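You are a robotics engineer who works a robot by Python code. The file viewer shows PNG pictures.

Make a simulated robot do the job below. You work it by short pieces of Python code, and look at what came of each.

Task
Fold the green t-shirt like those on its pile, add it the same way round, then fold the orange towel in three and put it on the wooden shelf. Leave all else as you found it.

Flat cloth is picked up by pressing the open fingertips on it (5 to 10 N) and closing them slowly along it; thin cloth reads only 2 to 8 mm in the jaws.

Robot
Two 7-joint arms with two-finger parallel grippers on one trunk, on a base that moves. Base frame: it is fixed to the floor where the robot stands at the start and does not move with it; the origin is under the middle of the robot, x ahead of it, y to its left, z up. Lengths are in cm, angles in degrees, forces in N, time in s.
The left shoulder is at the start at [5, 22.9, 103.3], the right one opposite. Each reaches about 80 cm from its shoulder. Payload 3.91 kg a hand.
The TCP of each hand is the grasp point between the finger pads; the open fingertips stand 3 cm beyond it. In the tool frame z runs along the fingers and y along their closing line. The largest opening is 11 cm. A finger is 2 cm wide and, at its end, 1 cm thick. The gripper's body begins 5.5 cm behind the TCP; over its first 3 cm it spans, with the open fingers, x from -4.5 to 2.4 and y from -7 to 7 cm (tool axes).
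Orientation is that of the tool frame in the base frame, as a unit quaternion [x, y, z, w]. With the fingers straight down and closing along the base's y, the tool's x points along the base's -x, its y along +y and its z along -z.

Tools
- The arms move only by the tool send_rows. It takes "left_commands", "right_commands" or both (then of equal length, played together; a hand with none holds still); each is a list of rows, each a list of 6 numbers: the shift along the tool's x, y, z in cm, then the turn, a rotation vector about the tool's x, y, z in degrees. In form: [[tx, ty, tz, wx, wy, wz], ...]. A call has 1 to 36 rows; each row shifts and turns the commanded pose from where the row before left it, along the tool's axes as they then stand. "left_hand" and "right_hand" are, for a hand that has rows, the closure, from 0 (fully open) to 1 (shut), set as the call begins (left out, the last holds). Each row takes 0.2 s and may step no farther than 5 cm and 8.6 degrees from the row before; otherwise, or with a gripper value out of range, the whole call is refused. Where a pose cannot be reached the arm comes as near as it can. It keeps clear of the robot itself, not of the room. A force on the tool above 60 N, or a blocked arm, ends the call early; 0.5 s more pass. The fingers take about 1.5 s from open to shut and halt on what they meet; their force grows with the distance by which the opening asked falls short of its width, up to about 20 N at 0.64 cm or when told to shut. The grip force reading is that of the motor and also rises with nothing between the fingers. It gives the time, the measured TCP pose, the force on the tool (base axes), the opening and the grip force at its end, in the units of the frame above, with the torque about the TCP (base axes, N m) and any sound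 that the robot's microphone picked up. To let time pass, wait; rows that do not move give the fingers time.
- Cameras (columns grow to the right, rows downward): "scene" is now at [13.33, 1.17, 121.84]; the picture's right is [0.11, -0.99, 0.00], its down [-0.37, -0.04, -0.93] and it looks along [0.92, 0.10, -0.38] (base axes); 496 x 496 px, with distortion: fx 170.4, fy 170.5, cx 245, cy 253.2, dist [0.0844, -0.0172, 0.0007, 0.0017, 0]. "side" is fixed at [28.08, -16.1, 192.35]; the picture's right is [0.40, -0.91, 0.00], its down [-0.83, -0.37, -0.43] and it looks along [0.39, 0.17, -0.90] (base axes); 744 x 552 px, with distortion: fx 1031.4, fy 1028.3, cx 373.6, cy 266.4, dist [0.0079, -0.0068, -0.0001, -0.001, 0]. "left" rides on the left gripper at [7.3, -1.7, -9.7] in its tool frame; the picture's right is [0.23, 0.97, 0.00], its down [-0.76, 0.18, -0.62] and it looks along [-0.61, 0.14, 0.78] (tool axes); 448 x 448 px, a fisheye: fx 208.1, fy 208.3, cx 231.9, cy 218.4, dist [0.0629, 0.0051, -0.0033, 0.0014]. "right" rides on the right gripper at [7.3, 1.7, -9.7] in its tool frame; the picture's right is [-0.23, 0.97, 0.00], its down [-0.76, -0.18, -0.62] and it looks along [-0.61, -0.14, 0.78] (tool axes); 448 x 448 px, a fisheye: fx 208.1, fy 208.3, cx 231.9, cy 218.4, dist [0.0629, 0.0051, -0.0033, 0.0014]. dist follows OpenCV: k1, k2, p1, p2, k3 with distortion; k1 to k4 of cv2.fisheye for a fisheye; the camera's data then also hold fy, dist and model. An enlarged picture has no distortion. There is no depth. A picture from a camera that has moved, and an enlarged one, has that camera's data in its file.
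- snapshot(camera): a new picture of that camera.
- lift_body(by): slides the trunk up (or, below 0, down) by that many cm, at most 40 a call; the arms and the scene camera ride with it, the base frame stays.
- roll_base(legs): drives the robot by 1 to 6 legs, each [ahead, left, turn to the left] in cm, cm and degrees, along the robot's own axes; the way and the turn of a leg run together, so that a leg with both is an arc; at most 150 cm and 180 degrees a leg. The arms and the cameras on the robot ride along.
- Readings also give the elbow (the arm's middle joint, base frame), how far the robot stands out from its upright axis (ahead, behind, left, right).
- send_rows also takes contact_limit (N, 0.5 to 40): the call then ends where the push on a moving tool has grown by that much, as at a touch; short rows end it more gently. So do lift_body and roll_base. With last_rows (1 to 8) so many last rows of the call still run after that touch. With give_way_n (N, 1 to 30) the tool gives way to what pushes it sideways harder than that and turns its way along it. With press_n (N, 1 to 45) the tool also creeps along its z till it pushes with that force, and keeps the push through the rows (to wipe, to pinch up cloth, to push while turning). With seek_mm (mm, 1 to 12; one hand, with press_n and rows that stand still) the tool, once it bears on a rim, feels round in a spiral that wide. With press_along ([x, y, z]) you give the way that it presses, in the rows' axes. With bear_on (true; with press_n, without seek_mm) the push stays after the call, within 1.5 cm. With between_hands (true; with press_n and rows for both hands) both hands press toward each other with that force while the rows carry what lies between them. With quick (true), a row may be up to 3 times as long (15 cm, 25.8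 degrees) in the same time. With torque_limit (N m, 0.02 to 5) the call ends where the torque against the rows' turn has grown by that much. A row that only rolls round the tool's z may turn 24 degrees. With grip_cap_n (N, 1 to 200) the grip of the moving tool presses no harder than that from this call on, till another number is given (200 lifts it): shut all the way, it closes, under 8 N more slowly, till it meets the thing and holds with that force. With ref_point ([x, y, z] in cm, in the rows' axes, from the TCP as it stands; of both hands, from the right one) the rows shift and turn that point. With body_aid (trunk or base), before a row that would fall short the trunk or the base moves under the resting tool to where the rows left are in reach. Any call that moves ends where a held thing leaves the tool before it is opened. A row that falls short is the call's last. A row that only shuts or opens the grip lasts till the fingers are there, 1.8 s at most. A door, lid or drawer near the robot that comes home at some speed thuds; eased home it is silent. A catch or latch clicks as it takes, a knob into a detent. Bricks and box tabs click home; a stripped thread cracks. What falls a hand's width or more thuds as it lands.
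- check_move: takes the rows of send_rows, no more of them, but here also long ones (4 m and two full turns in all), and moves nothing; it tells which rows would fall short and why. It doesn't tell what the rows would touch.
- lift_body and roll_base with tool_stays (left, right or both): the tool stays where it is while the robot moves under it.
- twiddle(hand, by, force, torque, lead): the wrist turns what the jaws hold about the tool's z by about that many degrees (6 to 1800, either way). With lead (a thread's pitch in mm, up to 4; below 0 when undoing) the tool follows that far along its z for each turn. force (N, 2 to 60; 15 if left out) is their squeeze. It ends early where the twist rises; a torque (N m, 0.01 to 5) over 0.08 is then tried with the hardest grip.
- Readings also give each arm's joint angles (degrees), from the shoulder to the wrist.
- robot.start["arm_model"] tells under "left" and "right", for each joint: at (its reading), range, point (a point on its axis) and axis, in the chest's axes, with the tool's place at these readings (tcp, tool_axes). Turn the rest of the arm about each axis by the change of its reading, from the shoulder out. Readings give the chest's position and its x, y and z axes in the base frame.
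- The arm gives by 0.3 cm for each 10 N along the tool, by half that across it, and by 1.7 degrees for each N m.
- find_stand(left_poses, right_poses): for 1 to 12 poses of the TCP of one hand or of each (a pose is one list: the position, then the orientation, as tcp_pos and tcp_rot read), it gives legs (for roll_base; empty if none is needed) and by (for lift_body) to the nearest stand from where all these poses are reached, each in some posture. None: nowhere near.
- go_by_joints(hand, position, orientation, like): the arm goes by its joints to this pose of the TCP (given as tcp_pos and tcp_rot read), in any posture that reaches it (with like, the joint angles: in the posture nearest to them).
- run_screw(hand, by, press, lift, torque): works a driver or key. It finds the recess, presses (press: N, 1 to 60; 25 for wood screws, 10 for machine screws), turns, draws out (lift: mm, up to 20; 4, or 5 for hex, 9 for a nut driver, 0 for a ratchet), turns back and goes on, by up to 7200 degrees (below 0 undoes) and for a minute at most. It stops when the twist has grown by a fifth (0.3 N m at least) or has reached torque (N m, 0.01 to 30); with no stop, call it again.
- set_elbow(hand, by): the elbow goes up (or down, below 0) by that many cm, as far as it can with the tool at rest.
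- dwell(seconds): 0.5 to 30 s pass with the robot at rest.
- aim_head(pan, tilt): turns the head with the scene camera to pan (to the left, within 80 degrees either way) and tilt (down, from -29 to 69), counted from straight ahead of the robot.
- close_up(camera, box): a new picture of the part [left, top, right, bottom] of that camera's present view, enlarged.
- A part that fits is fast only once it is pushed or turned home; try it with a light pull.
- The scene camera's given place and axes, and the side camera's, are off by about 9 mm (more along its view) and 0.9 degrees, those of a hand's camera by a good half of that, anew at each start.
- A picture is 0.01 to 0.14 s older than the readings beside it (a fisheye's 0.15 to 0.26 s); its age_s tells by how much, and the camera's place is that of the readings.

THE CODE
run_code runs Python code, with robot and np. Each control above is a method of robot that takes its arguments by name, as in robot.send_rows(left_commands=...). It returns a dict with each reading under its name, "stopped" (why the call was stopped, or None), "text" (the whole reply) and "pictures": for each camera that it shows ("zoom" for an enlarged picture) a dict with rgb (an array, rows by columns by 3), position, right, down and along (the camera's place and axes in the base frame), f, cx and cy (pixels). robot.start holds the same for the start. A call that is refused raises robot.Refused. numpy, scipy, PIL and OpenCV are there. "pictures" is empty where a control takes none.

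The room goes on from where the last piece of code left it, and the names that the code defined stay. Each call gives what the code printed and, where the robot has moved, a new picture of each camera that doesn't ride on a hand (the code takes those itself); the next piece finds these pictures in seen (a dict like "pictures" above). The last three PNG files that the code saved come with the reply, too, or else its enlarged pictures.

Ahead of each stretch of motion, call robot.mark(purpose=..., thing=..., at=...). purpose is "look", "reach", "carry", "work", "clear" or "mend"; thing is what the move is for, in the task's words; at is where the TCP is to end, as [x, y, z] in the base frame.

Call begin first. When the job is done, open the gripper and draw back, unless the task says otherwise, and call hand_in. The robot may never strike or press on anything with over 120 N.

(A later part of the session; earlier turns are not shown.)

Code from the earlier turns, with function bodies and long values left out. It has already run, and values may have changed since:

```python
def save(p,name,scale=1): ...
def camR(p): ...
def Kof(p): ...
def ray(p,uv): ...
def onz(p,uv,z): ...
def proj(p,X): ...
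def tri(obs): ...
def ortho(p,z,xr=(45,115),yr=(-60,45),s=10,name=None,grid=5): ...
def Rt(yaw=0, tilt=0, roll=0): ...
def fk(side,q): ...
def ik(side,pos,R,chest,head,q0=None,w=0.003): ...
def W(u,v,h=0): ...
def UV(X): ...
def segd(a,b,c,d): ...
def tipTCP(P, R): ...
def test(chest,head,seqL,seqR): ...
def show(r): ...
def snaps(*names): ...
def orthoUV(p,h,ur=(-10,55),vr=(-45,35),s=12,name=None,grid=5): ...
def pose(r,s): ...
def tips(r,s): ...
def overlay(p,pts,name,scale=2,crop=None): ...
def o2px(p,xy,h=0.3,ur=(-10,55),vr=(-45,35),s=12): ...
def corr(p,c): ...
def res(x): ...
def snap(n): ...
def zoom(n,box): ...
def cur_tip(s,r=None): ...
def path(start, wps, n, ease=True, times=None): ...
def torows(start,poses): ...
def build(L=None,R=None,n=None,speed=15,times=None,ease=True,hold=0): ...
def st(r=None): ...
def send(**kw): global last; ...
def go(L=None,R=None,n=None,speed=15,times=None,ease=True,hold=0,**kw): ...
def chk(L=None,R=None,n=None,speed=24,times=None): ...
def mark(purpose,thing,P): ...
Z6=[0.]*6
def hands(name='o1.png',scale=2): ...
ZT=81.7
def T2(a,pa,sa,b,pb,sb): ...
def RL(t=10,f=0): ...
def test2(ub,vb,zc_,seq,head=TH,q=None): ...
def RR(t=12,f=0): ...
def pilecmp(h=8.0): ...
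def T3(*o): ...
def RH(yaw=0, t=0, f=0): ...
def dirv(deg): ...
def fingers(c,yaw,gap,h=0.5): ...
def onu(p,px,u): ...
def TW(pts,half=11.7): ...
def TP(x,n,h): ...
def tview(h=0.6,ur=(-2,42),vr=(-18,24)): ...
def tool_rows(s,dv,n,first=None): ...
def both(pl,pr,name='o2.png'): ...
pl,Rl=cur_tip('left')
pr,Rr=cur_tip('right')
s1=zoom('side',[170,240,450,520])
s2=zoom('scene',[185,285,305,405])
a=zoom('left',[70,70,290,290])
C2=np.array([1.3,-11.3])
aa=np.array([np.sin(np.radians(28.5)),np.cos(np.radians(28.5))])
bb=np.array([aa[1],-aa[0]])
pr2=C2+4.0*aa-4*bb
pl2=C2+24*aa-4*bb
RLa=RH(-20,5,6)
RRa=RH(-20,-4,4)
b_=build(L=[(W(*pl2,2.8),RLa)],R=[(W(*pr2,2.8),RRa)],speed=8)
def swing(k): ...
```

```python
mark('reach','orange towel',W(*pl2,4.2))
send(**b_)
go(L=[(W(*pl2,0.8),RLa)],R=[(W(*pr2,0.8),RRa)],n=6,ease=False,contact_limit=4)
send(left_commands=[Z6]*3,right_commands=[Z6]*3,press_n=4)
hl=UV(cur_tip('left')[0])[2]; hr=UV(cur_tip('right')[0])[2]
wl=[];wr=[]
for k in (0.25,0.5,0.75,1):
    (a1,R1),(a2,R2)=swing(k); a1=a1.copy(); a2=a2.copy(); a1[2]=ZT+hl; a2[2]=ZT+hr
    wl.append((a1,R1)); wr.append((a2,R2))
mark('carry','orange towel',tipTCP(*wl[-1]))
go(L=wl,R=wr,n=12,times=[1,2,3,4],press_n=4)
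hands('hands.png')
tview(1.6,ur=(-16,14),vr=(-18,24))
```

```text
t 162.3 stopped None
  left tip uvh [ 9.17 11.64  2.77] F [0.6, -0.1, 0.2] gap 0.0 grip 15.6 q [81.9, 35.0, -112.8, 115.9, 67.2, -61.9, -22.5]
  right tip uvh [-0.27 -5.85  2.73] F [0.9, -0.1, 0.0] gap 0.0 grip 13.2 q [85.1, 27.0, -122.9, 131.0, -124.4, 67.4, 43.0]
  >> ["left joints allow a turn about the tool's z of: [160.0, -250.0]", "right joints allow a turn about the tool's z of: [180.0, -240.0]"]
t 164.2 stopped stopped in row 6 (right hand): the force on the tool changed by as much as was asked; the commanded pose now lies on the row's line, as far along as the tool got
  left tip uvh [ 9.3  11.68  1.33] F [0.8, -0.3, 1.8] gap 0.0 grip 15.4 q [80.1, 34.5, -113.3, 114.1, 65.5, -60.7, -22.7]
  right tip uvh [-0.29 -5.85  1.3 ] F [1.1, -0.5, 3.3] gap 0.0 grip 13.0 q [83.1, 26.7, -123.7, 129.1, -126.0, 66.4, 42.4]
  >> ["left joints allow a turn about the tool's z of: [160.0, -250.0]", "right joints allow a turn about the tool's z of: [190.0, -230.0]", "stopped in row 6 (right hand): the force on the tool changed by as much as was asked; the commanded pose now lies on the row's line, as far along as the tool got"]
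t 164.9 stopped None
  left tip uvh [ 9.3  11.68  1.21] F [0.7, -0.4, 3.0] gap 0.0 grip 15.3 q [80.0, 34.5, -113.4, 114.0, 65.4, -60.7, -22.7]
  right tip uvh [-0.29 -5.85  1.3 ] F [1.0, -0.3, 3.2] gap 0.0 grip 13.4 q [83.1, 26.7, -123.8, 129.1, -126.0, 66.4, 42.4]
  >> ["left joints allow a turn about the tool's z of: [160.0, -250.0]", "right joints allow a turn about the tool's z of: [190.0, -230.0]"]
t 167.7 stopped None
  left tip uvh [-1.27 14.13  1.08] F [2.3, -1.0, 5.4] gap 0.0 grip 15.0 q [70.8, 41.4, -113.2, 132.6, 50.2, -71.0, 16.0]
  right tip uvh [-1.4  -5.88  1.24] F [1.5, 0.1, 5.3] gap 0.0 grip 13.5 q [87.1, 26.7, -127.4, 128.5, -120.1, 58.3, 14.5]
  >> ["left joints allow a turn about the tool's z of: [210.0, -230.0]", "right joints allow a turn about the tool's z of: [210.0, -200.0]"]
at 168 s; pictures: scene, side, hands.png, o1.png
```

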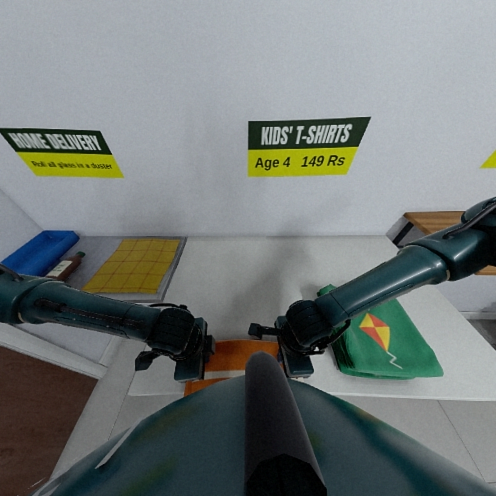

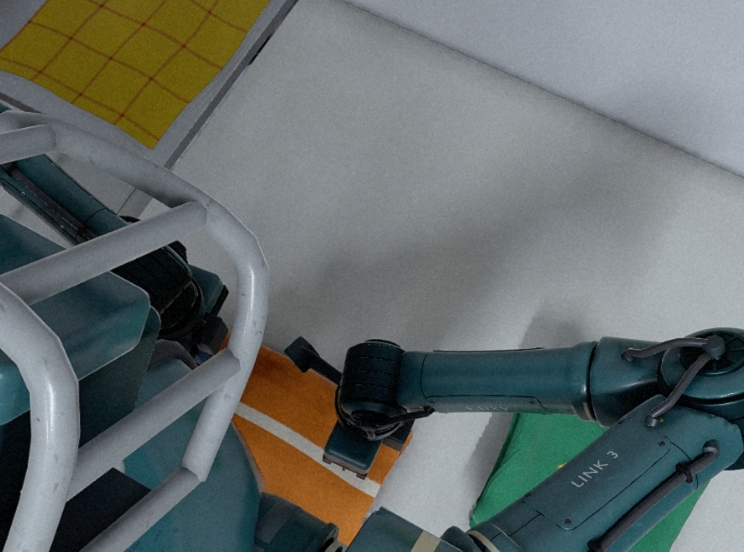

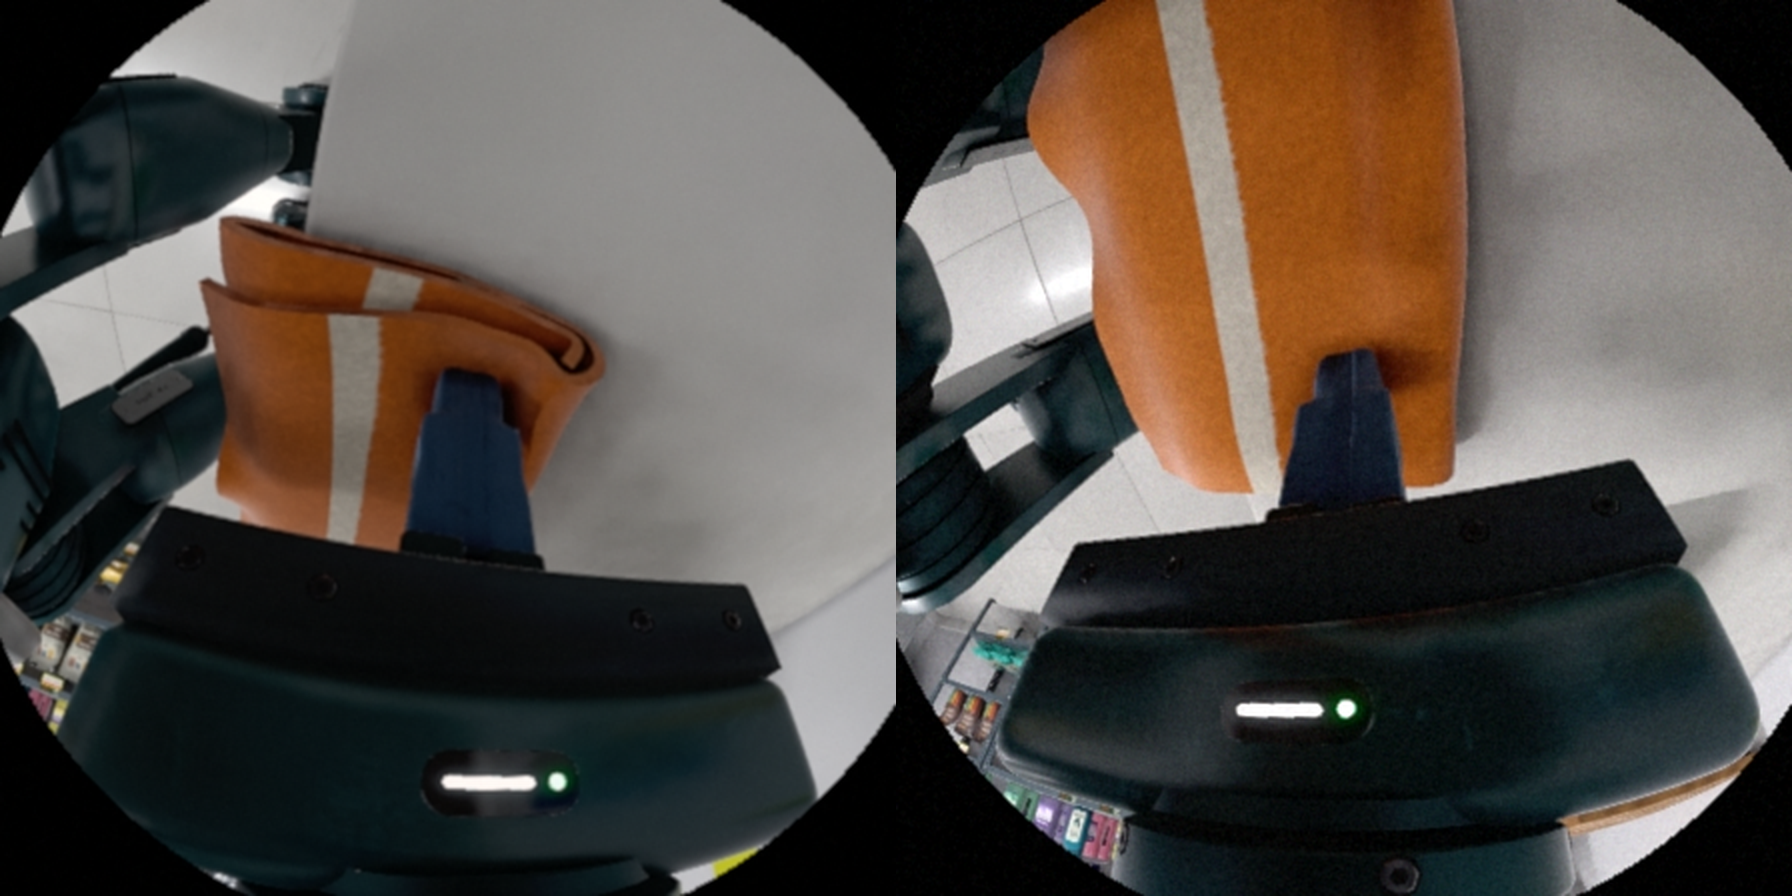

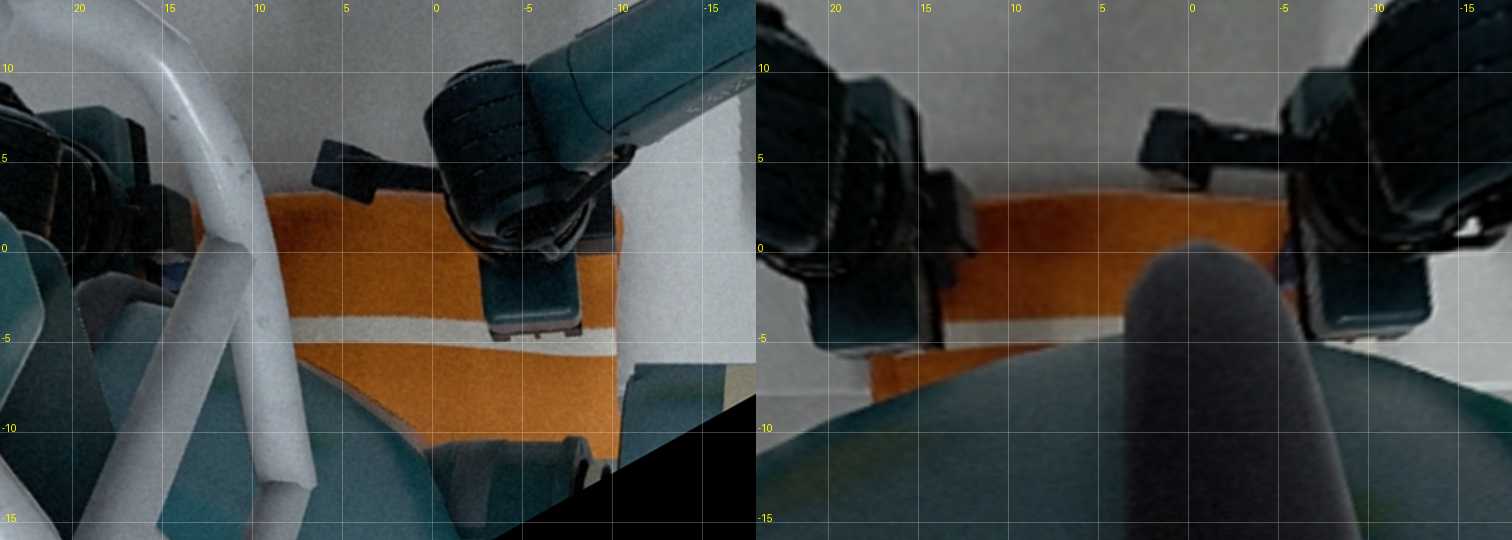

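```python
print({k:[j['range'] for j in v['joints']] if 'joints' in v else list(v) for k,v in robot.start['arm_model'].items()})
for ub,zc,tt in [(-50,122.3,20),(-50,115,15),(-52,115,20),(-52,110,15)]:
    print('ub',ub,'zc',zc,'t',tt)
    seq=[((W(-1.3+ub+27.3,14,5),RH(6,5,2)),(W(-1.4+ub+27.3,-5.9,5),RH(6,-4,0))),
         ((W(-18,13,3),RH(0,tt/2,35)),(W(-18,-5.5,3),RH(0,-tt/2,35))),
         ((W(-14,12.5,1),RH(0,tt,60)),(W(-14,-5,1),RH(0,-tt,60))),
         ((W(-8.5,12.5,0),RH(0,tt,60)),(W(-8.5,-5,0),RH(0,-tt,60))),
         ((W(-3,12.5,30),RH(0,tt,35)),(W(-3,-5,30),RH(0,-tt,35)))]
    q=test2(ub,2.6,zc,seq)
    for ub2 in (-33,):
        seq=[((W(38,12.5,26),RH(0,tt,35)),(W(38,-5,26),RH(0,-tt,35))),
             ((W(27,12.5,13.2),RH(0,tt,50)),(W(27,-5,13.2),RH(0,-tt,50))),
             ((W(18,12.5,15),RH(0,tt,50)),(W(18,-5,15),RH(0,-tt,50)))]
        test2(ub2,2.6,122.3,seq,q=q)
```

```text
{'left': ['at', 'range', 'point', 'axis', 'slides', 'tcp', 'tool_axes'], 'right': ['at', 'range', 'point', 'axis', 'slides', 'tcp', 'tool_axes']}
ub -50 zc 122.3 t 20
eL 0.0 eR 0.0 d 20.4 L [  75.   42. -110.  137.   57.  -74.   16.] [-22.  45.  34.] R [  92.   28. -125.  133. -114.   61.   14.] [-17. -33.  41.]
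eL 0.0 eR 1.0 d 19.2 L [  66.   41. -120.  137.    5.  -79.   23.] [-23.  45.  30.] R [  93.   11. -144.  135. -161.   75.   58.] [-14. -25.  41.]
eL 0.0 eR 8.1 d 16.6 L [  59.   41. -130.  123.  -37.  -73.   34.] [-25.  45.  27.] R [  86.   -1. -144.  124. -161.   92.   59.] [-14. -19.  37.]
eL 0.0 eR 8.2 d 16.9 L [  63.   40. -128.  116.  -33.  -65.   37.] [-24.  44.  28.] R [  89.    3. -144.  116. -161.   79.   54.] [-14. -21.  38.]
eL 0.0 eR 0.0 d 19.5 L [ 98.  51. -86. 126.  72. -67. -16.] [-24.  48.  44.] R [ 120.   44. -110.  125. -104.   53.   -7.] [-24. -41.  52.]
eL 0.0 eR 0.0 d 19.6 L [ 89.  24. -83.  62.  82. -56. -58.] [ 1. 36. 40.] R [ 97.  21. -99.  60. -86.  48. -56.] [  1. -30.  44.]
eL 0.0 eR 0.0 d 19.6 L [ 59.  41. -75. 101.  30. -46. -27.] [-7. 44. 28.] R [  68.   38.  -87.  100. -152.   45.  -16.] [ -4. -38.  31.]
eL 0.0 eR 0.0 d 19.6 L [ 54.  49. -74. 122.  22. -57. -17.] [-10.  48.  28.] R [  64.   46.  -86.  121. -160.   57.   -8.] [ -7. -41.  31.]
ub -50 zc 115 t 15
eL 0.7 eR 0.0 d 20.1 L [  83.   43. -100.  141.   73.  -81.   15.] [-21.  45.  30.] R [ 101.   31. -116.  138. -100.   65.   11.] [-18. -35.  38.]
eL 2.6 eR 1.5 d 17.5 L [  74.   36. -111.  141.   25.  -89.   21.] [-20.  42.  25.] R [  88.   25. -124.  141. -151.   85.   37.] [-16. -32.  31.]
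eL 0.0 eR 4.5 d 17.2 L [  67.   41. -129.  137.  -25.  -86.   27.] [-23.  44.  23.] R [  96.   -1. -144.  135. -161.   98.   65.] [-14. -18.  35.]
eL 0.0 eR 4.9 d 17.2 L [  72.   41. -126.  129.  -20.  -75.   29.] [-22.  44.  24.] R [  99.    3. -144.  127. -161.   85.   59.] [-14. -21.  36.]
eL 0.0 eR 0.0 d 19.1 L [102.  45. -75. 120.  80. -82. -18.] [-22.  46.  39.] R [121.  42. -96. 119. -94.  69. -13.] [-24. -39.  46.]
eL 0.0 eR 0.0 d 19.1 L [ 89.  22. -82.  62.  75. -60. -53.] [ 1. 35. 40.] R [ 97.  19. -98.  60. -93.  52. -50.] [  2. -29.  44.]
eL 0.0 eR 0.0 d 19.1 L [ 61.  39. -78. 101.  26. -52. -21.] [-6. 43. 29.] R [  71.   36.  -91.  100. -154.   51.  -10.] [ -3. -37.  32.]
eL 0.0 eR 0.0 d 19.1 L [ 58.  46. -78. 123.  20. -64. -13.] [-8. 46. 29.] R [  69.   42.  -91.  121. -160.   64.   -3.] [ -5. -40.  32.]
ub -52 zc 115 t 20
eL 0.7 eR 0.0 d 20.1 L [  83.   43. -100.  141.   73.  -81.   15.] [-23.  45.  30.] R [ 101.   31. -116.  138. -100.   65.   11.] [-20. -35.  38.]
eL 1.5 eR 0.6 d 18.7 L [  74.   42. -110.  141.   23.  -81.   16.] [-24.  45.  26.] R [  88.   31. -123.  141. -154.   79.   32.] [-20. -35.  31.]
eL 0.0 eR 6.0 d 17.2 L [  64.   48. -122.  135.  -27.  -71.   23.] [-28.  48.  23.] R [ 100.    1. -144.  134. -161.   90.   63.] [-16. -20.  37.]
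eL 0.0 eR 6.4 d 17.4 L [  68.   47. -119.  126.  -22.  -62.   25.] [-27.  47.  24.] R [ 102.    6. -144.  125. -161.   76.   56.] [-16. -22.  38.]
eL 0.0 eR 0.0 d 19.5 L [ 98.  47. -73. 117.  81. -77. -24.] [-25.  47.  37.] R [120.  44. -99. 116. -92.  62. -19.] [-26. -40.  45.]
eL 0.0 eR 0.0 d 19.6 L [ 86.  24. -78.  62.  79. -58. -59.] [ 1. 36. 39.] R [ 96.  21. -98.  60. -87.  49. -56.] [  1. -30.  44.]
eL 0.0 eR 0.0 d 19.6 L [ 56.  40. -72. 101.  30. -47. -29.] [-7. 44. 27.] R [  67.   38.  -86.  100. -152.   45.  -17.] [ -4. -38.  31.]
eL 0.0 eR 0.0 d 19.6 L [ 51.  48. -70. 122.  23. -57. -20.] [-10.  47.  27.] R [  64.   45.  -85.  121. -160.   57.   -9.] [ -7. -41.  30.]
ub -52 zc 110 t 15
eL 1.4 eR 0.0 d 19.9 L [ 89.  43. -92. 141.  86. -85.  14.] [-23.  45.  28.] R [ 107.   34. -109.  140.  -89.   70.    8.] [-21. -36.  35.]
eL 3.1 eR 2.1 d 17.0 L [  81.   38. -101.  141.   41.  -89.   15.] [-22.  43.  24.] R [  97.   28. -115.  141. -136.   82.   30.] [-19. -33.  31.]
eL 0.8 eR 3.1 d 17.6 L [  69.   45. -119.  141.  -17.  -83.   20.] [-26.  46.  19.] R [ 107.    1. -144.  140. -161.   92.   66.] [-17. -20.  36.]
eL 0.0 eR 3.7 d 17.7 L [  74.   46. -117.  134.  -11.  -73.   20.] [-25.  46.  21.] R [ 109.    7. -144.  131. -161.   79.   59.] [-17. -23.  37.]
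eL 0.0 eR 0.0 d 19.1 L [103.  40. -68. 111.  83. -89. -24.] [-23.  44.  34.] R [123.  39. -93. 110. -87.  73. -20.] [-26. -38.  42.]
eL 0.0 eR 0.0 d 19.1 L [ 87.  22. -78.  62.  72. -62. -54.] [ 1. 35. 39.] R [ 97.  19. -99.  60. -93.  52. -50.] [  2. -29.  44.]
eL 0.0 eR 0.0 d 19.1 L [ 59.  38. -75. 101.  26. -53. -23.] [-6. 43. 28.] R [  72.   36.  -92.  100. -154.   51.  -10.] [ -3. -37.  32.]
eL 0.0 eR 0.0 d 19.1 L [ 55.  46. -75. 123.  20. -65. -15.] [-9. 46. 28.] R [  70.   42.  -92.  121. -160.   64.   -3.] [ -5. -40.  32.]
at 168 s; pictures: none, as the robot has not moved
```

```python
print(robot.start['arm_model']['right']['range'])
for ub,vb,zc,f,tr in [(-52,2.6,122.3,48,0),(-52,2.6,122.3,50,5),(-52,8,122.3,50,3),(-52,-4,122.3,50,3),(-52,2.6,116,52,2),(-56,2.6,118,52,3)]:
    print('ub',ub,'vb',vb,'zc',zc,'f',f,'tr',tr)
    seq=[((W(-1.3+ub+27.3,14+vb-2.6,5),RH(6,5,2)),(W(-1.4+ub+27.3,-5.9+vb-2.6,5),RH(6,-4,0))),
         ((W(-19,13,3),RH(0,8,28)),(W(-19,-5.5,3),RH(0,tr/2,28))),
         ((W(-14,13,1),RH(0,12,f)),(W(-14,-6,1),RH(0,tr,f))),
         ((W(-8,13,1),RH(0,12,f)),(W(-8,-6,1),RH(0,tr,f))),
         ((W(-1,13,30),RH(0,12,45)),(W(-1,-6,30),RH(0,tr,45)))]
    q=test2(ub,vb,zc,seq)
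    for ub2 in (-33,):
        seq=[((W(36,13,26),RH(0,12,45)),(W(36,-6,26),RH(0,tr,45))),
             ((W(28,13,13.2),RH(0,12,50)),(W(28,-6,13.2),RH(0,tr,50))),
             ((W(18,13,15),RH(0,12,50)),(W(18,-6,15),RH(0,tr,50)))]
        test2(ub2,vb,zc,seq,q=q)
```

```text
[[-66.0, 170.0], [-23.0, 147.0], [-147.0, 147.0], [2.0, 144.0], [-164.0, 164.0], [-115.0, 115.0], [-172.0, 172.0]]
ub -52 vb 2.6 zc 122.3 f 48 tr 0
eL 0.0 eR 0.0 d 20.4 L [  75.   42. -110.  137.   57.  -74.   16.] [-24.  45.  34.] R [  92.   28. -125.  133. -114.   61.   14.] [-19. -33.  41.]
eL 0.0 eR 0.0 d 18.9 L [  70.   41. -117.  135.   20.  -75.   19.] [-24.  44.  31.] R [  84.   20. -128.  130. -147.   80.   37.] [-18. -30.  36.]
eL 0.0 eR 0.7 d 19.4 L [  63.   40. -122.  126.  -12.  -73.   26.] [-26.  44.  28.] R [  86.    6. -144.  121. -161.   87.   56.] [-16. -22.  37.]
eL 0.0 eR 0.3 d 19.5 L [  68.   39. -119.  118.   -5.  -63.   24.] [-24.  44.  30.] R [  89.    8. -144.  114. -161.   76.   52.] [-16. -24.  39.]
eL 0.0 eR 0.0 d 19.6 L [102.  46. -93. 124.  57. -69.  -9.] [-25.  46.  45.] R [ 124.   28. -117.  120. -116.   68.    9.] [-23. -33.  56.]
eL 0.0 eR 0.0 d 19.6 L [ 93.  30. -94.  80.  63. -51. -34.] [-0. 39. 42.] R [ 108.   17. -118.   76. -112.   52.  -17.] [  1. -28.  49.]
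eL 0.0 eR 0.0 d 19.6 L [ 74.  38. -94.  99.  27. -51. -10.] [-3. 43. 33.] R [  94.   22. -120.   96. -147.   59.   14.] [  1. -30.  42.]
eL 0.0 eR 0.0 d 19.6 L [ 72.  46. -94. 123.  20. -65.  -2.] [-6. 46. 33.] R [  97.   27. -121.  119. -151.   75.   23.] [  0. -33.  43.]
ub -52 vb 2.6 zc 122.3 f 50 tr 5
eL 0.0 eR 0.0 d 20.4 L [  75.   42. -110.  137.   57.  -74.   16.] [-24.  45.  34.] R [  92.   28. -125.  133. -114.   61.   14.] [-19. -33.  41.]
eL 0.0 eR 0.0 d 18.8 L [  70.   41. -117.  135.   20.  -75.   19.] [-24.  44.  31.] R [  84.   18. -128.  129. -144.   82.   38.] [-17. -28.  36.]
eL 0.0 eR 0.0 d 19.3 L [  62.   40. -123.  125.  -15.  -74.   27.] [-26.  44.  28.] R [  81.    6. -142.  119. -161.   94.   54.] [-17. -22.  34.]
eL 0.0 eR 0.0 d 19.3 L [  67.   39. -120.  117.   -8.  -65.   26.] [-24.  44.  30.] R [  85.    8. -141.  112. -160.   83.   49.] [-16. -23.  37.]
eL 0.0 eR 0.0 d 19.3 L [101.  46. -93. 124.  57. -69.  -9.] [-25.  46.  45.] R [ 118.   27. -110.  118. -116.   79.    8.] [-22. -33.  54.]
eL 0.0 eR 0.0 d 19.3 L [ 93.  30. -94.  80.  63. -51. -34.] [-0. 39. 42.] R [ 105.   15. -112.   74. -116.   60.  -17.] [  2. -27.  48.]
eL 0.0 eR 0.0 d 19.3 L [ 74.  38. -94.  99.  27. -51. -10.] [-3. 43. 33.] R [  92.   20. -118.   94. -146.   66.   12.] [  2. -29.  41.]
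eL 0.0 eR 0.0 d 19.3 L [ 72.  46. -94. 123.  20. -65.  -2.] [-6. 46. 33.] R [  95.   24. -118.  117. -148.   81.   22.] [  1. -31.  42.]
ub -52 vb 8 zc 122.3 f 50 tr 3
eL 0.0 eR 0.0 d 20.4 L [  75.   42. -110.  137.   57.  -74.   16.] [-24.  50.  34.] R [  92.   28. -125.  133. -114.   61.   14.] [-19. -28.  41.]
eL 0.0 eR 0.0 d 18.8 L [  70.   28. -115.  130.   24.  -80.   24.] [-21.  44.  30.] R [  85.   31. -132.  135. -153.   79.   33.] [-20. -30.  37.]
eL 0.0 eR 2.2 d 18.5 L [  64.   27. -124.  121.   -8.  -81.   30.] [-22.  44.  27.] R [  85.   13. -144.  124. -161.   90.   53.] [-17. -21.  36.]
eL 0.0 eR 1.7 d 18.8 L [  69.   27. -122.  114.   -3.  -70.   29.] [-21.  44.  29.] R [  89.   15. -144.  116. -161.   79.   49.] [-17. -22.  38.]
eL 0.0 eR 0.0 d 19.4 L [101.  35. -92. 120.  55. -74.  -3.] [-21.  47.  45.] R [ 125.   37. -119.  123. -117.   70.    4.] [-25. -32.  55.]
eL 0.0 eR 0.0 d 19.4 L [ 93.  22. -93.  76.  60. -54. -30.] [ 1. 41. 42.] R [ 109.   23. -119.   79. -113.   52.  -18.] [ -0. -25.  49.]
eL 0.0 eR 0.0 d 19.4 L [ 75.  29. -95.  96.  26. -55.  -6.] [-1. 44. 33.] R [  95.   29. -121.   99. -149.   59.   11.] [ -0. -29.  42.]
eL 0.0 eR 0.0 d 19.4 L [ 74.  35. -96. 119.  20. -70.   2.] [-3. 47. 33.] R [  97.   35. -122.  122. -153.   75.   20.] [ -2. -31.  43.]
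ub -52 vb -4 zc 122.3 f 50 tr 3
eL 0.0 eR 0.0 d 20.4 L [  75.   42. -110.  137.   57.  -74.   16.] [-24.  38.  34.] R [  92.   28. -125.  133. -114.   61.   14.] [-19. -40.  41.]
eL 0.0 eR 0.0 d 18.8 L [  70.   57. -118.  138.   16.  -66.   11.] [-30.  44.  33.] R [  84.    6. -124.  121. -138.   82.   40.] [-16. -28.  36.]
eL 0.0 eR 0.0 d 19.4 L [  59.   56. -120.  127.  -22.  -62.   24.] [-31.  44.  30.] R [  78.   -2. -135.  112. -157.   94.   50.] [-17. -25.  33.]
eL 0.0 eR 0.0 d 19.4 L [  64.   53. -117.  119.  -14.  -55.   22.] [-29.  42.  31.] R [  82.    1. -135.  105. -156.   84.   45.] [-16. -26.  35.]
eL 0.0 eR 0.0 d 19.4 L [101.  59. -92. 126.  60. -64. -19.] [-30.  44.  44.] R [ 112.   17. -102.  111. -118.   84.    8.] [-19. -34.  51.]
eL 0.0 eR 0.0 d 19.4 L [ 93.  38. -93.  82.  67. -49. -42.] [-2. 37. 42.] R [ 100.    7. -106.   66. -119.   64.  -18.] [  3. -29.  46.]
eL 0.0 eR 0.0 d 19.4 L [ 71.  48. -90. 101.  30. -45. -18.] [-7. 41. 33.] R [  89.   11. -113.   87. -145.   68.   10.] [  3. -31.  39.]
eL 0.0 eR 0.0 d 19.4 L [ 68.  58. -90. 125.  22. -56.  -9.] [-11.  44.  34.] R [  91.   14. -113.  110. -146.   84.   21.] [  3. -33.  40.]
ub -52 vb 2.6 zc 116 f 52 tr 2
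eL 0.5 eR 0.0 d 20.2 L [  82.   43. -102.  141.   71.  -80.   16.] [-23.  45.  31.] R [ 100.   31. -118.  138. -102.   65.   11.] [-20. -35.  38.]
eL 0.6 eR 0.0 d 18.6 L [  77.   42. -110.  141.   32.  -80.   17.] [-23.  45.  28.] R [  94.   20. -123.  137. -135.   83.   37.] [-17. -30.  35.]
eL 0.0 eR 0.0 d 19.5 L [  68.   43. -121.  135.  -10.  -79.   22.] [-25.  45.  24.] R [  89.   10. -138.  130. -161.   97.   52.] [-16. -24.  32.]
eL 0.0 eR 0.0 d 19.5 L [  73.   43. -117.  127.   -3.  -69.   21.] [-24.  45.  26.] R [  93.   13. -137.  122. -160.   85.   46.] [-16. -26.  34.]
eL 0.0 eR 0.0 d 19.5 L [104.  45. -84. 121.  66. -76. -15.] [-24.  46.  40.] R [ 121.   31. -102.  116. -109.   81.   -2.] [-23. -34.  48.]
eL 0.0 eR 0.0 d 19.5 L [ 96.  29. -87.  78.  67. -59. -40.] [-0. 39. 37.] R [ 108.   18. -105.   74. -112.   63.  -25.] [  1. -28.  43.]
eL 0.0 eR 0.0 d 19.5 L [ 79.  39. -89. 103.  36. -56. -16.] [-3. 44. 29.] R [  96.   25. -110.   99. -141.   67.    4.] [  1. -32.  37.]
eL 0.0 eR 0.0 d 19.5 L [ 78.  47. -88. 126.  31. -70.  -6.] [-6. 47. 30.] R [  99.   29. -110.  122. -142.   82.   14.] [ -0. -34.  38.]
ub -56 vb 2.6 zc 118 f 52 tr 3
eL 0.0 eR 0.0 d 20.4 L [  81.   43. -105.  141.   65.  -78.   17.] [-27.  45.  32.] R [  98.   30. -120.  136. -106.   63.   12.] [-23. -34.  39.]
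eL 0.0 eR 0.0 d 18.8 L [  78.   42. -112.  134.   32.  -73.   13.] [-27.  45.  31.] R [  93.   22. -124.  129. -136.   77.   31.] [-22. -30.  37.]
eL 0.0 eR 0.0 d 19.4 L [  68.   42. -118.  127.   -8.  -71.   22.] [-29.  45.  26.] R [  89.   11. -139.  122. -161.   89.   49.] [-20. -25.  34.]
eL 0.0 eR 0.0 d 19.4 L [  72.   41. -116.  118.   -2.  -62.   20.] [-28.  44.  28.] R [  92.   12. -138.  113. -159.   78.   44.] [-20. -26.  36.]
eL 0.0 eR 0.0 d 19.4 L [102.  43. -87. 114.  64. -70. -19.] [-28.  45.  41.] R [ 120.   28. -107.  109. -112.   75.   -4.] [-26. -33.  50.]
eL 0.0 eR 0.0 d 19.4 L [ 95.  30. -89.  79.  66. -56. -38.] [-0. 39. 39.] R [ 108.   17. -109.   74. -112.   61.  -22.] [  1. -27.  45.]
eL 0.0 eR 0.0 d 19.4 L [ 77.  39. -90. 102.  33. -55. -14.] [-3. 43. 31.] R [  96.   23. -114.   98. -142.   66.    7.] [  1. -31.  39.]
eL 0.0 eR 0.0 d 19.4 L [ 76.  47. -90. 126.  27. -68.  -5.] [-6. 47. 31.] R [  99.   27. -114.  120. -143.   81.   18.] [  0. -33.  40.]
at 168 s; pictures: none, as the robot has not moved
```

```python
mark('clear','orange towel',W(-26.5,9.5,8.7))
go(L=[(W(-1.3,14.1,5.8),RH(4,6,6))],R=[(W(-1.4,-5.9,5.8),RH(4,-2,6))],n=4)
last=robot.roll_base(legs=[[-25,-4.5,0]]); st()
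print([l for l in last['text'].split('\n') if l.startswith(('robot x','chest p','stands'))], UV(np.array(last['chest position'])))
s2=zoom('scene',[150,255,330,345]); save(s2,'zc.png',2)
s1=zoom('side',[130,300,450,552]); save(s1,'zs.png',2)
tview(1.0,ur=(-18,10),vr=(-18,24))
```

```text
t 169.2 stopped None
  left tip uvh [-1.41 14.14  5.57] F [0.7, -0.1, -0.2] gap 0.0 grip 15.1 q [75.0, 43.0, -110.3, 140.2, 51.8, -76.0, 17.5]
  right tip uvh [-1.42 -5.98  5.76] F [0.6, 0.1, -0.3] gap 0.0 grip 12.9 q [91.7, 25.8, -123.6, 136.1, -120.3, 67.1, 23.1]
  >> ["left joints allow a turn about the tool's z of: [220.0, -200.0]", "right joints allow a turn about the tool's z of: [190.0, -220.0]"]
t 171.3 stopped None
  left tip uvh [-27.25   9.61   5.56] F [0.7, -0.3, -0.3] gap 0.0 grip 15.2 q [75.0, 43.0, -110.4, 140.1, 51.7, -76.0, 17.6]
  right tip uvh [-27.22 -10.46   5.67] F [0.8, 0.3, 0.0] gap 0.0 grip 13.1 q [91.5, 25.6, -123.7, 136.2, -120.9, 67.3, 23.6]
['robot x, y, heading: [3.95, 6.0, -4.5]', 'stands out: [40.0, 30.0, 49.0, 42.0]', 'chest position: [4.19, 5.71, 122.19]'] [-53.14  -1.89  40.49]
at 171 s; pictures: scene, side, zc.png, zs.png, o1.png
```

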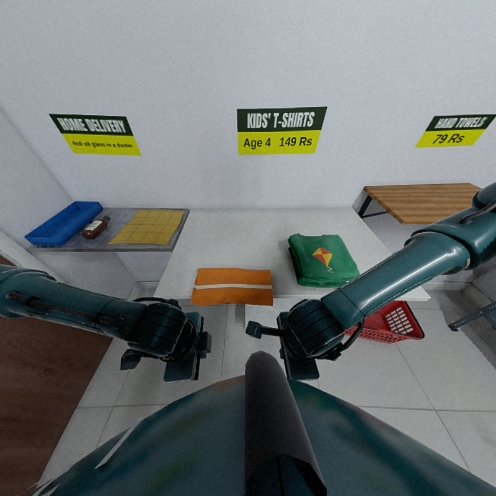

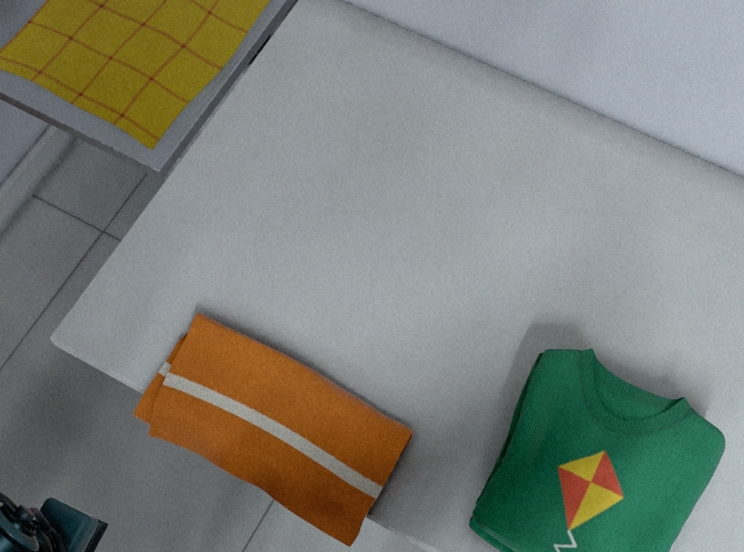

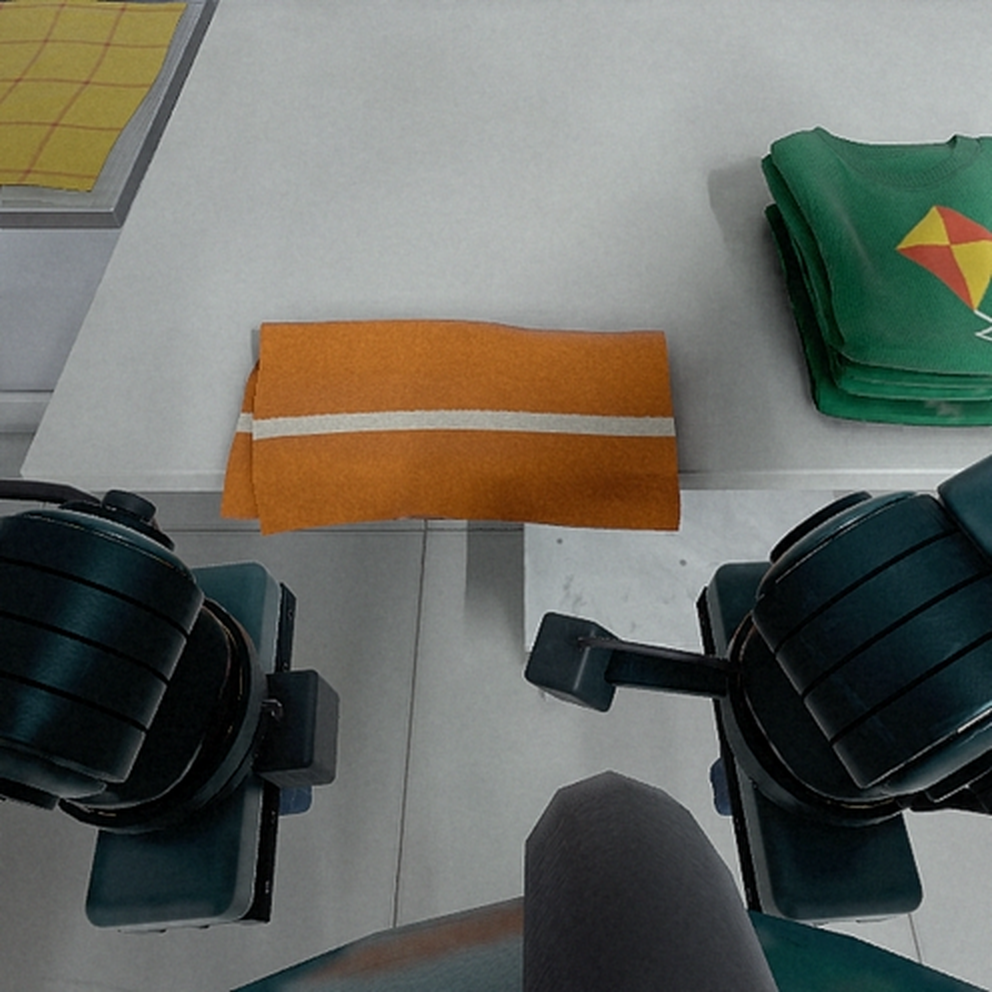

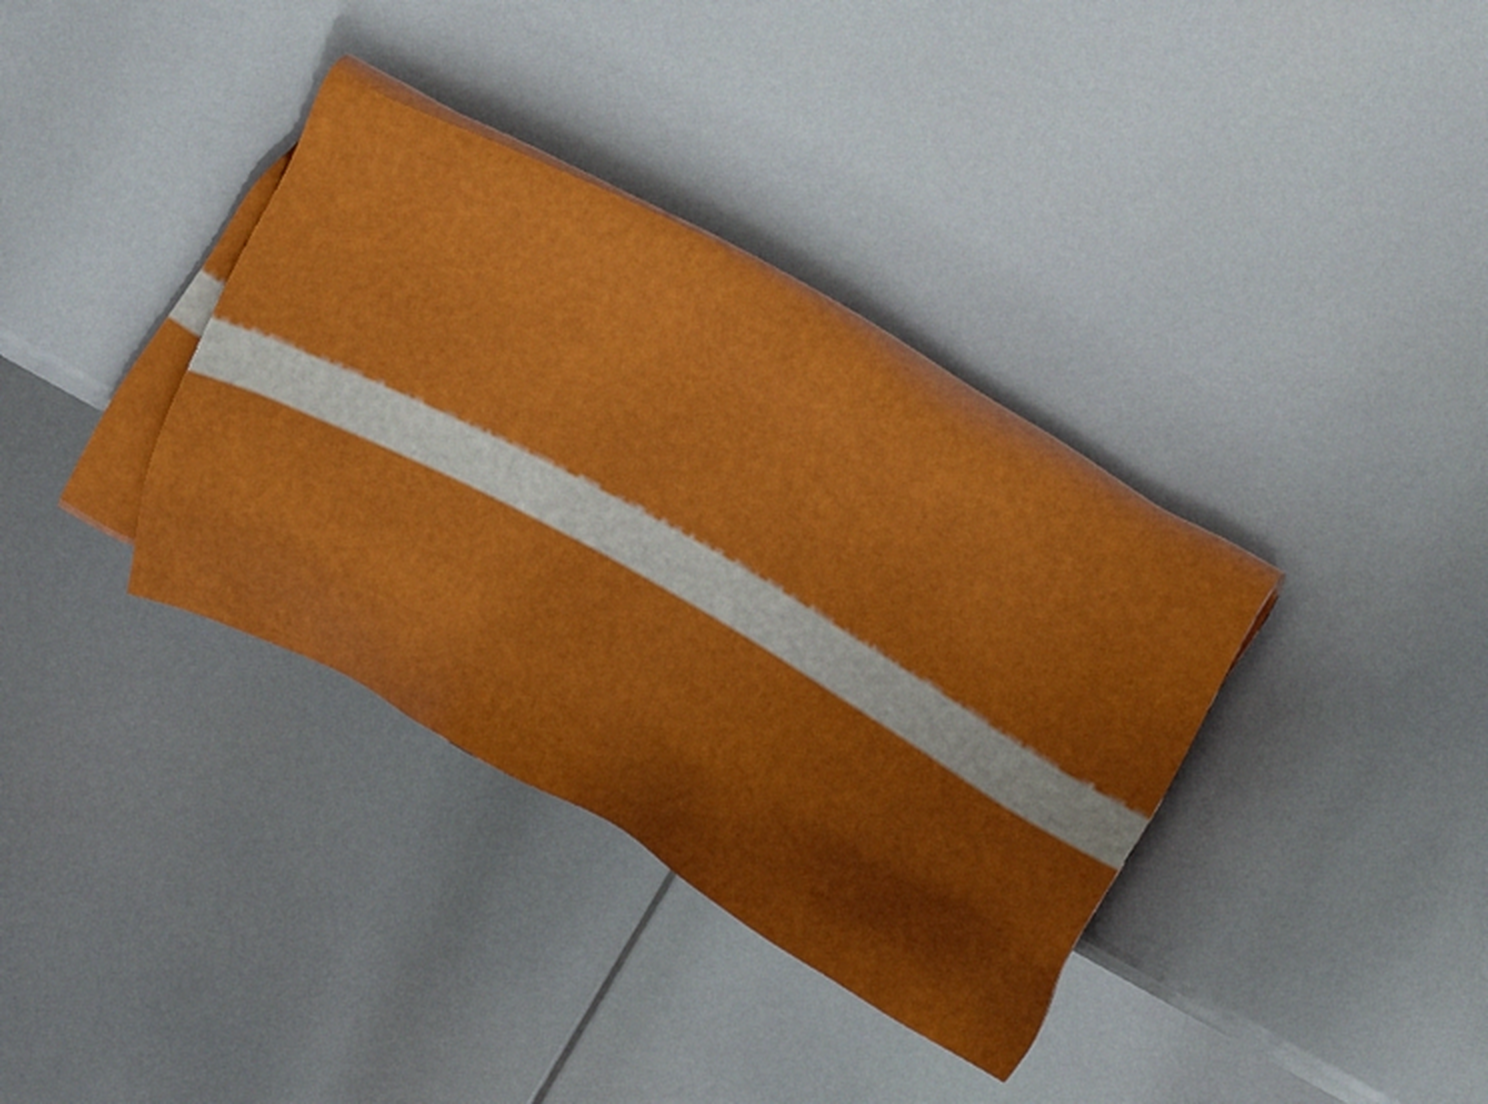

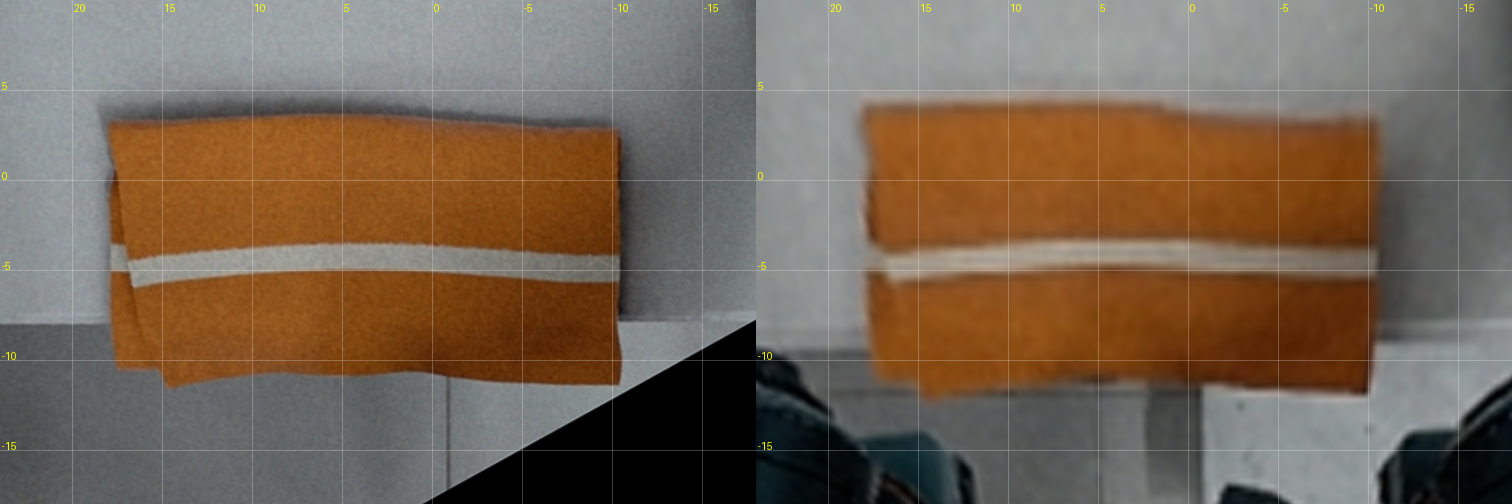

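```python
print('E2 left',T3((s1,(130,594),2),(s2,(264,533),2)))
print('F1 left',T3((s1,(60,503),2),(s2,(221,516),2)))
print('right',T3((s1,(1005,1080),2),(s2,(680,530),2)))
print('F2 left',T3((s1,(345,56),2),(s2,(262,323),2)))
print('F2 right',T3((s1,(1283,572),2),(s2,(664,332),2)))
print('table edge side', [UV(x) for x in onz(s1,np.array([[20,365],[100,408],[1080,952],[1360,1100]])/2,ZT-0.3)])
RLg=RH(0,12,52); RRg=RH(0,2,52)
b_=build(L=[(W(-20,11,3.0),RH(0,9,32)),(W(-14,11.5,0.2),RLg),(W(-8.2,11.5,0.3),RLg)],R=[(W(-20,-8,3.0),RH(0,0,32)),(W(-14,-6,0),RRg),(W(-8.2,-6,0),RRg)],speed=15)
print(len(b_['left_commands']),robot.check_move(**b_)['text'])
```

```text
E2 left (array([-11.37,  15.  ,  -0.64]), [0.06, 0.06])
F1 left (array([-10.25,  17.9 ,  -0.62]), [0.07, 0.07])
right (array([-11.2 , -10.37,  -0.33]), [0.07, 0.07])
F2 left (array([ 2.89, 17.36,  2.21]), [0.0, 0.0])
F2 right (array([  2.66, -10.53,   1.64]), [0.07, 0.07])
table edge side [array([-7.75, 20.87, -0.3 ]), array([-7.71, 18.4 , -0.3 ]), array([ -7.61, -10.41,  -0.3 ]), array([ -7.43, -18.04,  -0.3 ])]
10 every row is in reach
at 171 s; pictures: scene, side
```

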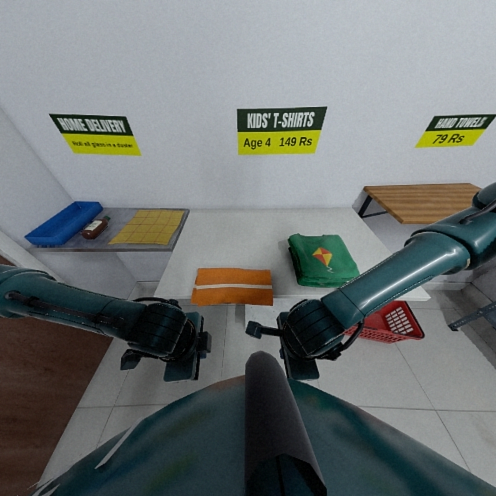

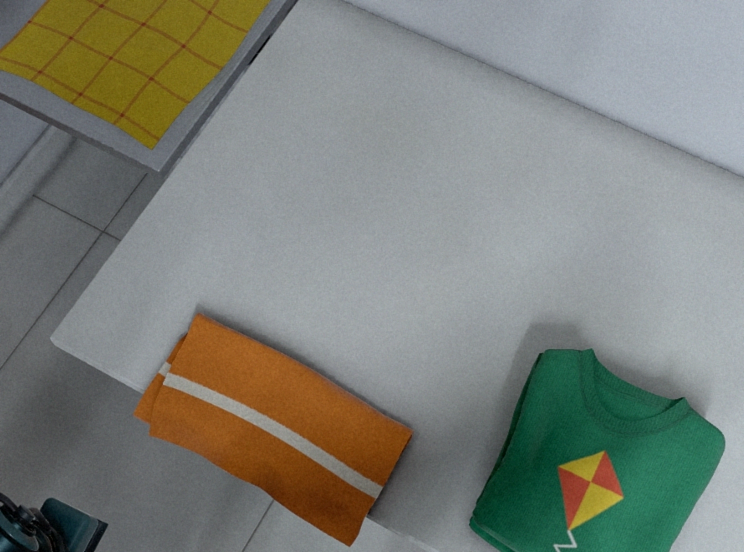

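```python
def cen(lt,v,f,g):
    # lt: (u,h) of the lower finger's inner tip
    return W(lt[0]+g/2*np.cos(np.radians(f)),v,lt[1]+g/2*np.sin(np.radians(f)))
for f,tr in [(56,3),(60,3),(60,7),(65,8)]:
    RLg=RH(0,12,f); RRg=RH(0,tr,f)
    b_=build(L=[(W(-19,11,3.0),RH(0,9,35)),(cen((-13,-2.4),12,f,7),RLg),(cen((-8.3,-2.4),12,f,7),RLg)],R=[(W(-19,-8,3.0),RH(0,0,35)),(cen((-13,-2.4),-6.5,f,7),RRg),(cen((-8.3,-2.4),-6.5,f,7),RRg)],speed=15)
    print(f,tr,len(b_['left_commands']),robot.check_move(**b_)['text'][:300])
    test2(-53.1,-1.9,122.2,[((cen((-13,-2.4),12,f,7),RLg),(cen((-13,-2.4),-6.5,f,7),RRg))])
```

```text
56 3 10 every row is in reach
eL 0.0 eR 0.0 d 18.9 L [  63.   45. -123.  119.  -23.  -67.   30.] [-28.  42.  29.] R [  82.   -2. -143.  109. -161.   91.   56.] [-18. -23.  34.]
60 3 10 every row is in reach
eL 0.0 eR 0.5 d 18.8 L [  63.   43. -127.  119.  -29.  -71.   33.] [-28.  41.  29.] R [  81.   -4. -144.  108. -161.   94.   58.] [-18. -21.  34.]
60 7 10 every row is in reach
eL 0.0 eR 0.0 d 18.6 L [  63.   43. -127.  119.  -29.  -71.   33.] [-28.  41.  29.] R [  78.   -3. -141.  106. -161.   98.   54.] [-18. -22.  32.]
65 8 11 every row is in reach
eL 0.0 eR 0.1 d 18.5 L [  63.   41. -131.  117.  -34.  -76.   37.] [-27.  40.  28.] R [  76.   -7. -144.  104. -161.  102.   58.] [-19. -20.  32.]
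at 171 s; pictures: scene, side
```

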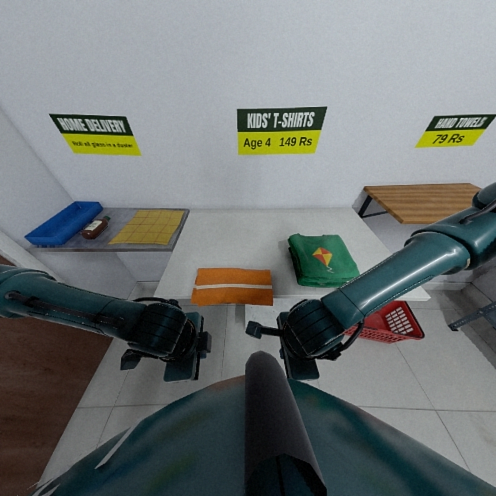

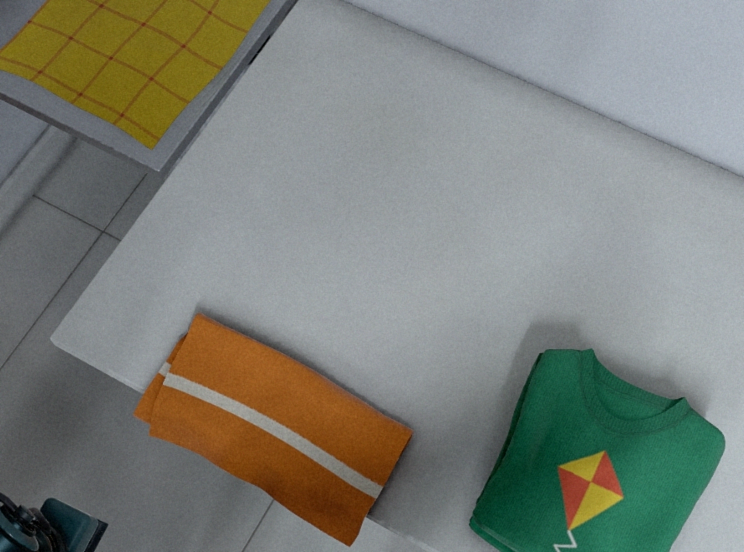

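```python
fg=60; RLg=RH(0,12,fg); RRg=RH(0,5,fg); g0=7.6; vL,vR=12,-6.5
mark('reach','orange towel',tipTCP(cen((-8.4,-3),vL,fg,g0),RLg))
go(L=[(W(-19,11,3.0),RH(0,9,35)),(cen((-13,-3),vL,fg,g0),RLg)],R=[(W(-19,-8,3.0),RH(0,1,35)),(cen((-13,-3),vR,fg,g0),RRg)],n=11,left_hand=1-g0/11,right_hand=1-g0/11)
edge=lambda v0:[W(-7.65,v,0) for v in np.arange(v0-10,v0+16,2.5)]
both(np.array(edge(vL)),np.array(edge(vR)))
```

```text
t 174.7 stopped None
  left tip uvh [-11.03  12.02   0.29] F [1.0, -1.5, -0.6] gap 7.64 grip 0.0 q [59.1, 44.8, -122.4, 117.6, -29.6, -68.5, 30.9]
  right tip uvh [-11.12  -6.48   0.35] F [0.9, 2.2, 0.0] gap 7.64 grip 0.0 q [77.5, -1.7, -141.6, 106.1, -164.0, 96.0, 54.2]
  >> ["left joints allow a turn about the tool's z of: [220.0, -270.0]", "right joints allow a turn about the tool's z of: [110.0, -230.0]"]
at 175 s; pictures: scene, side, o2.png
```

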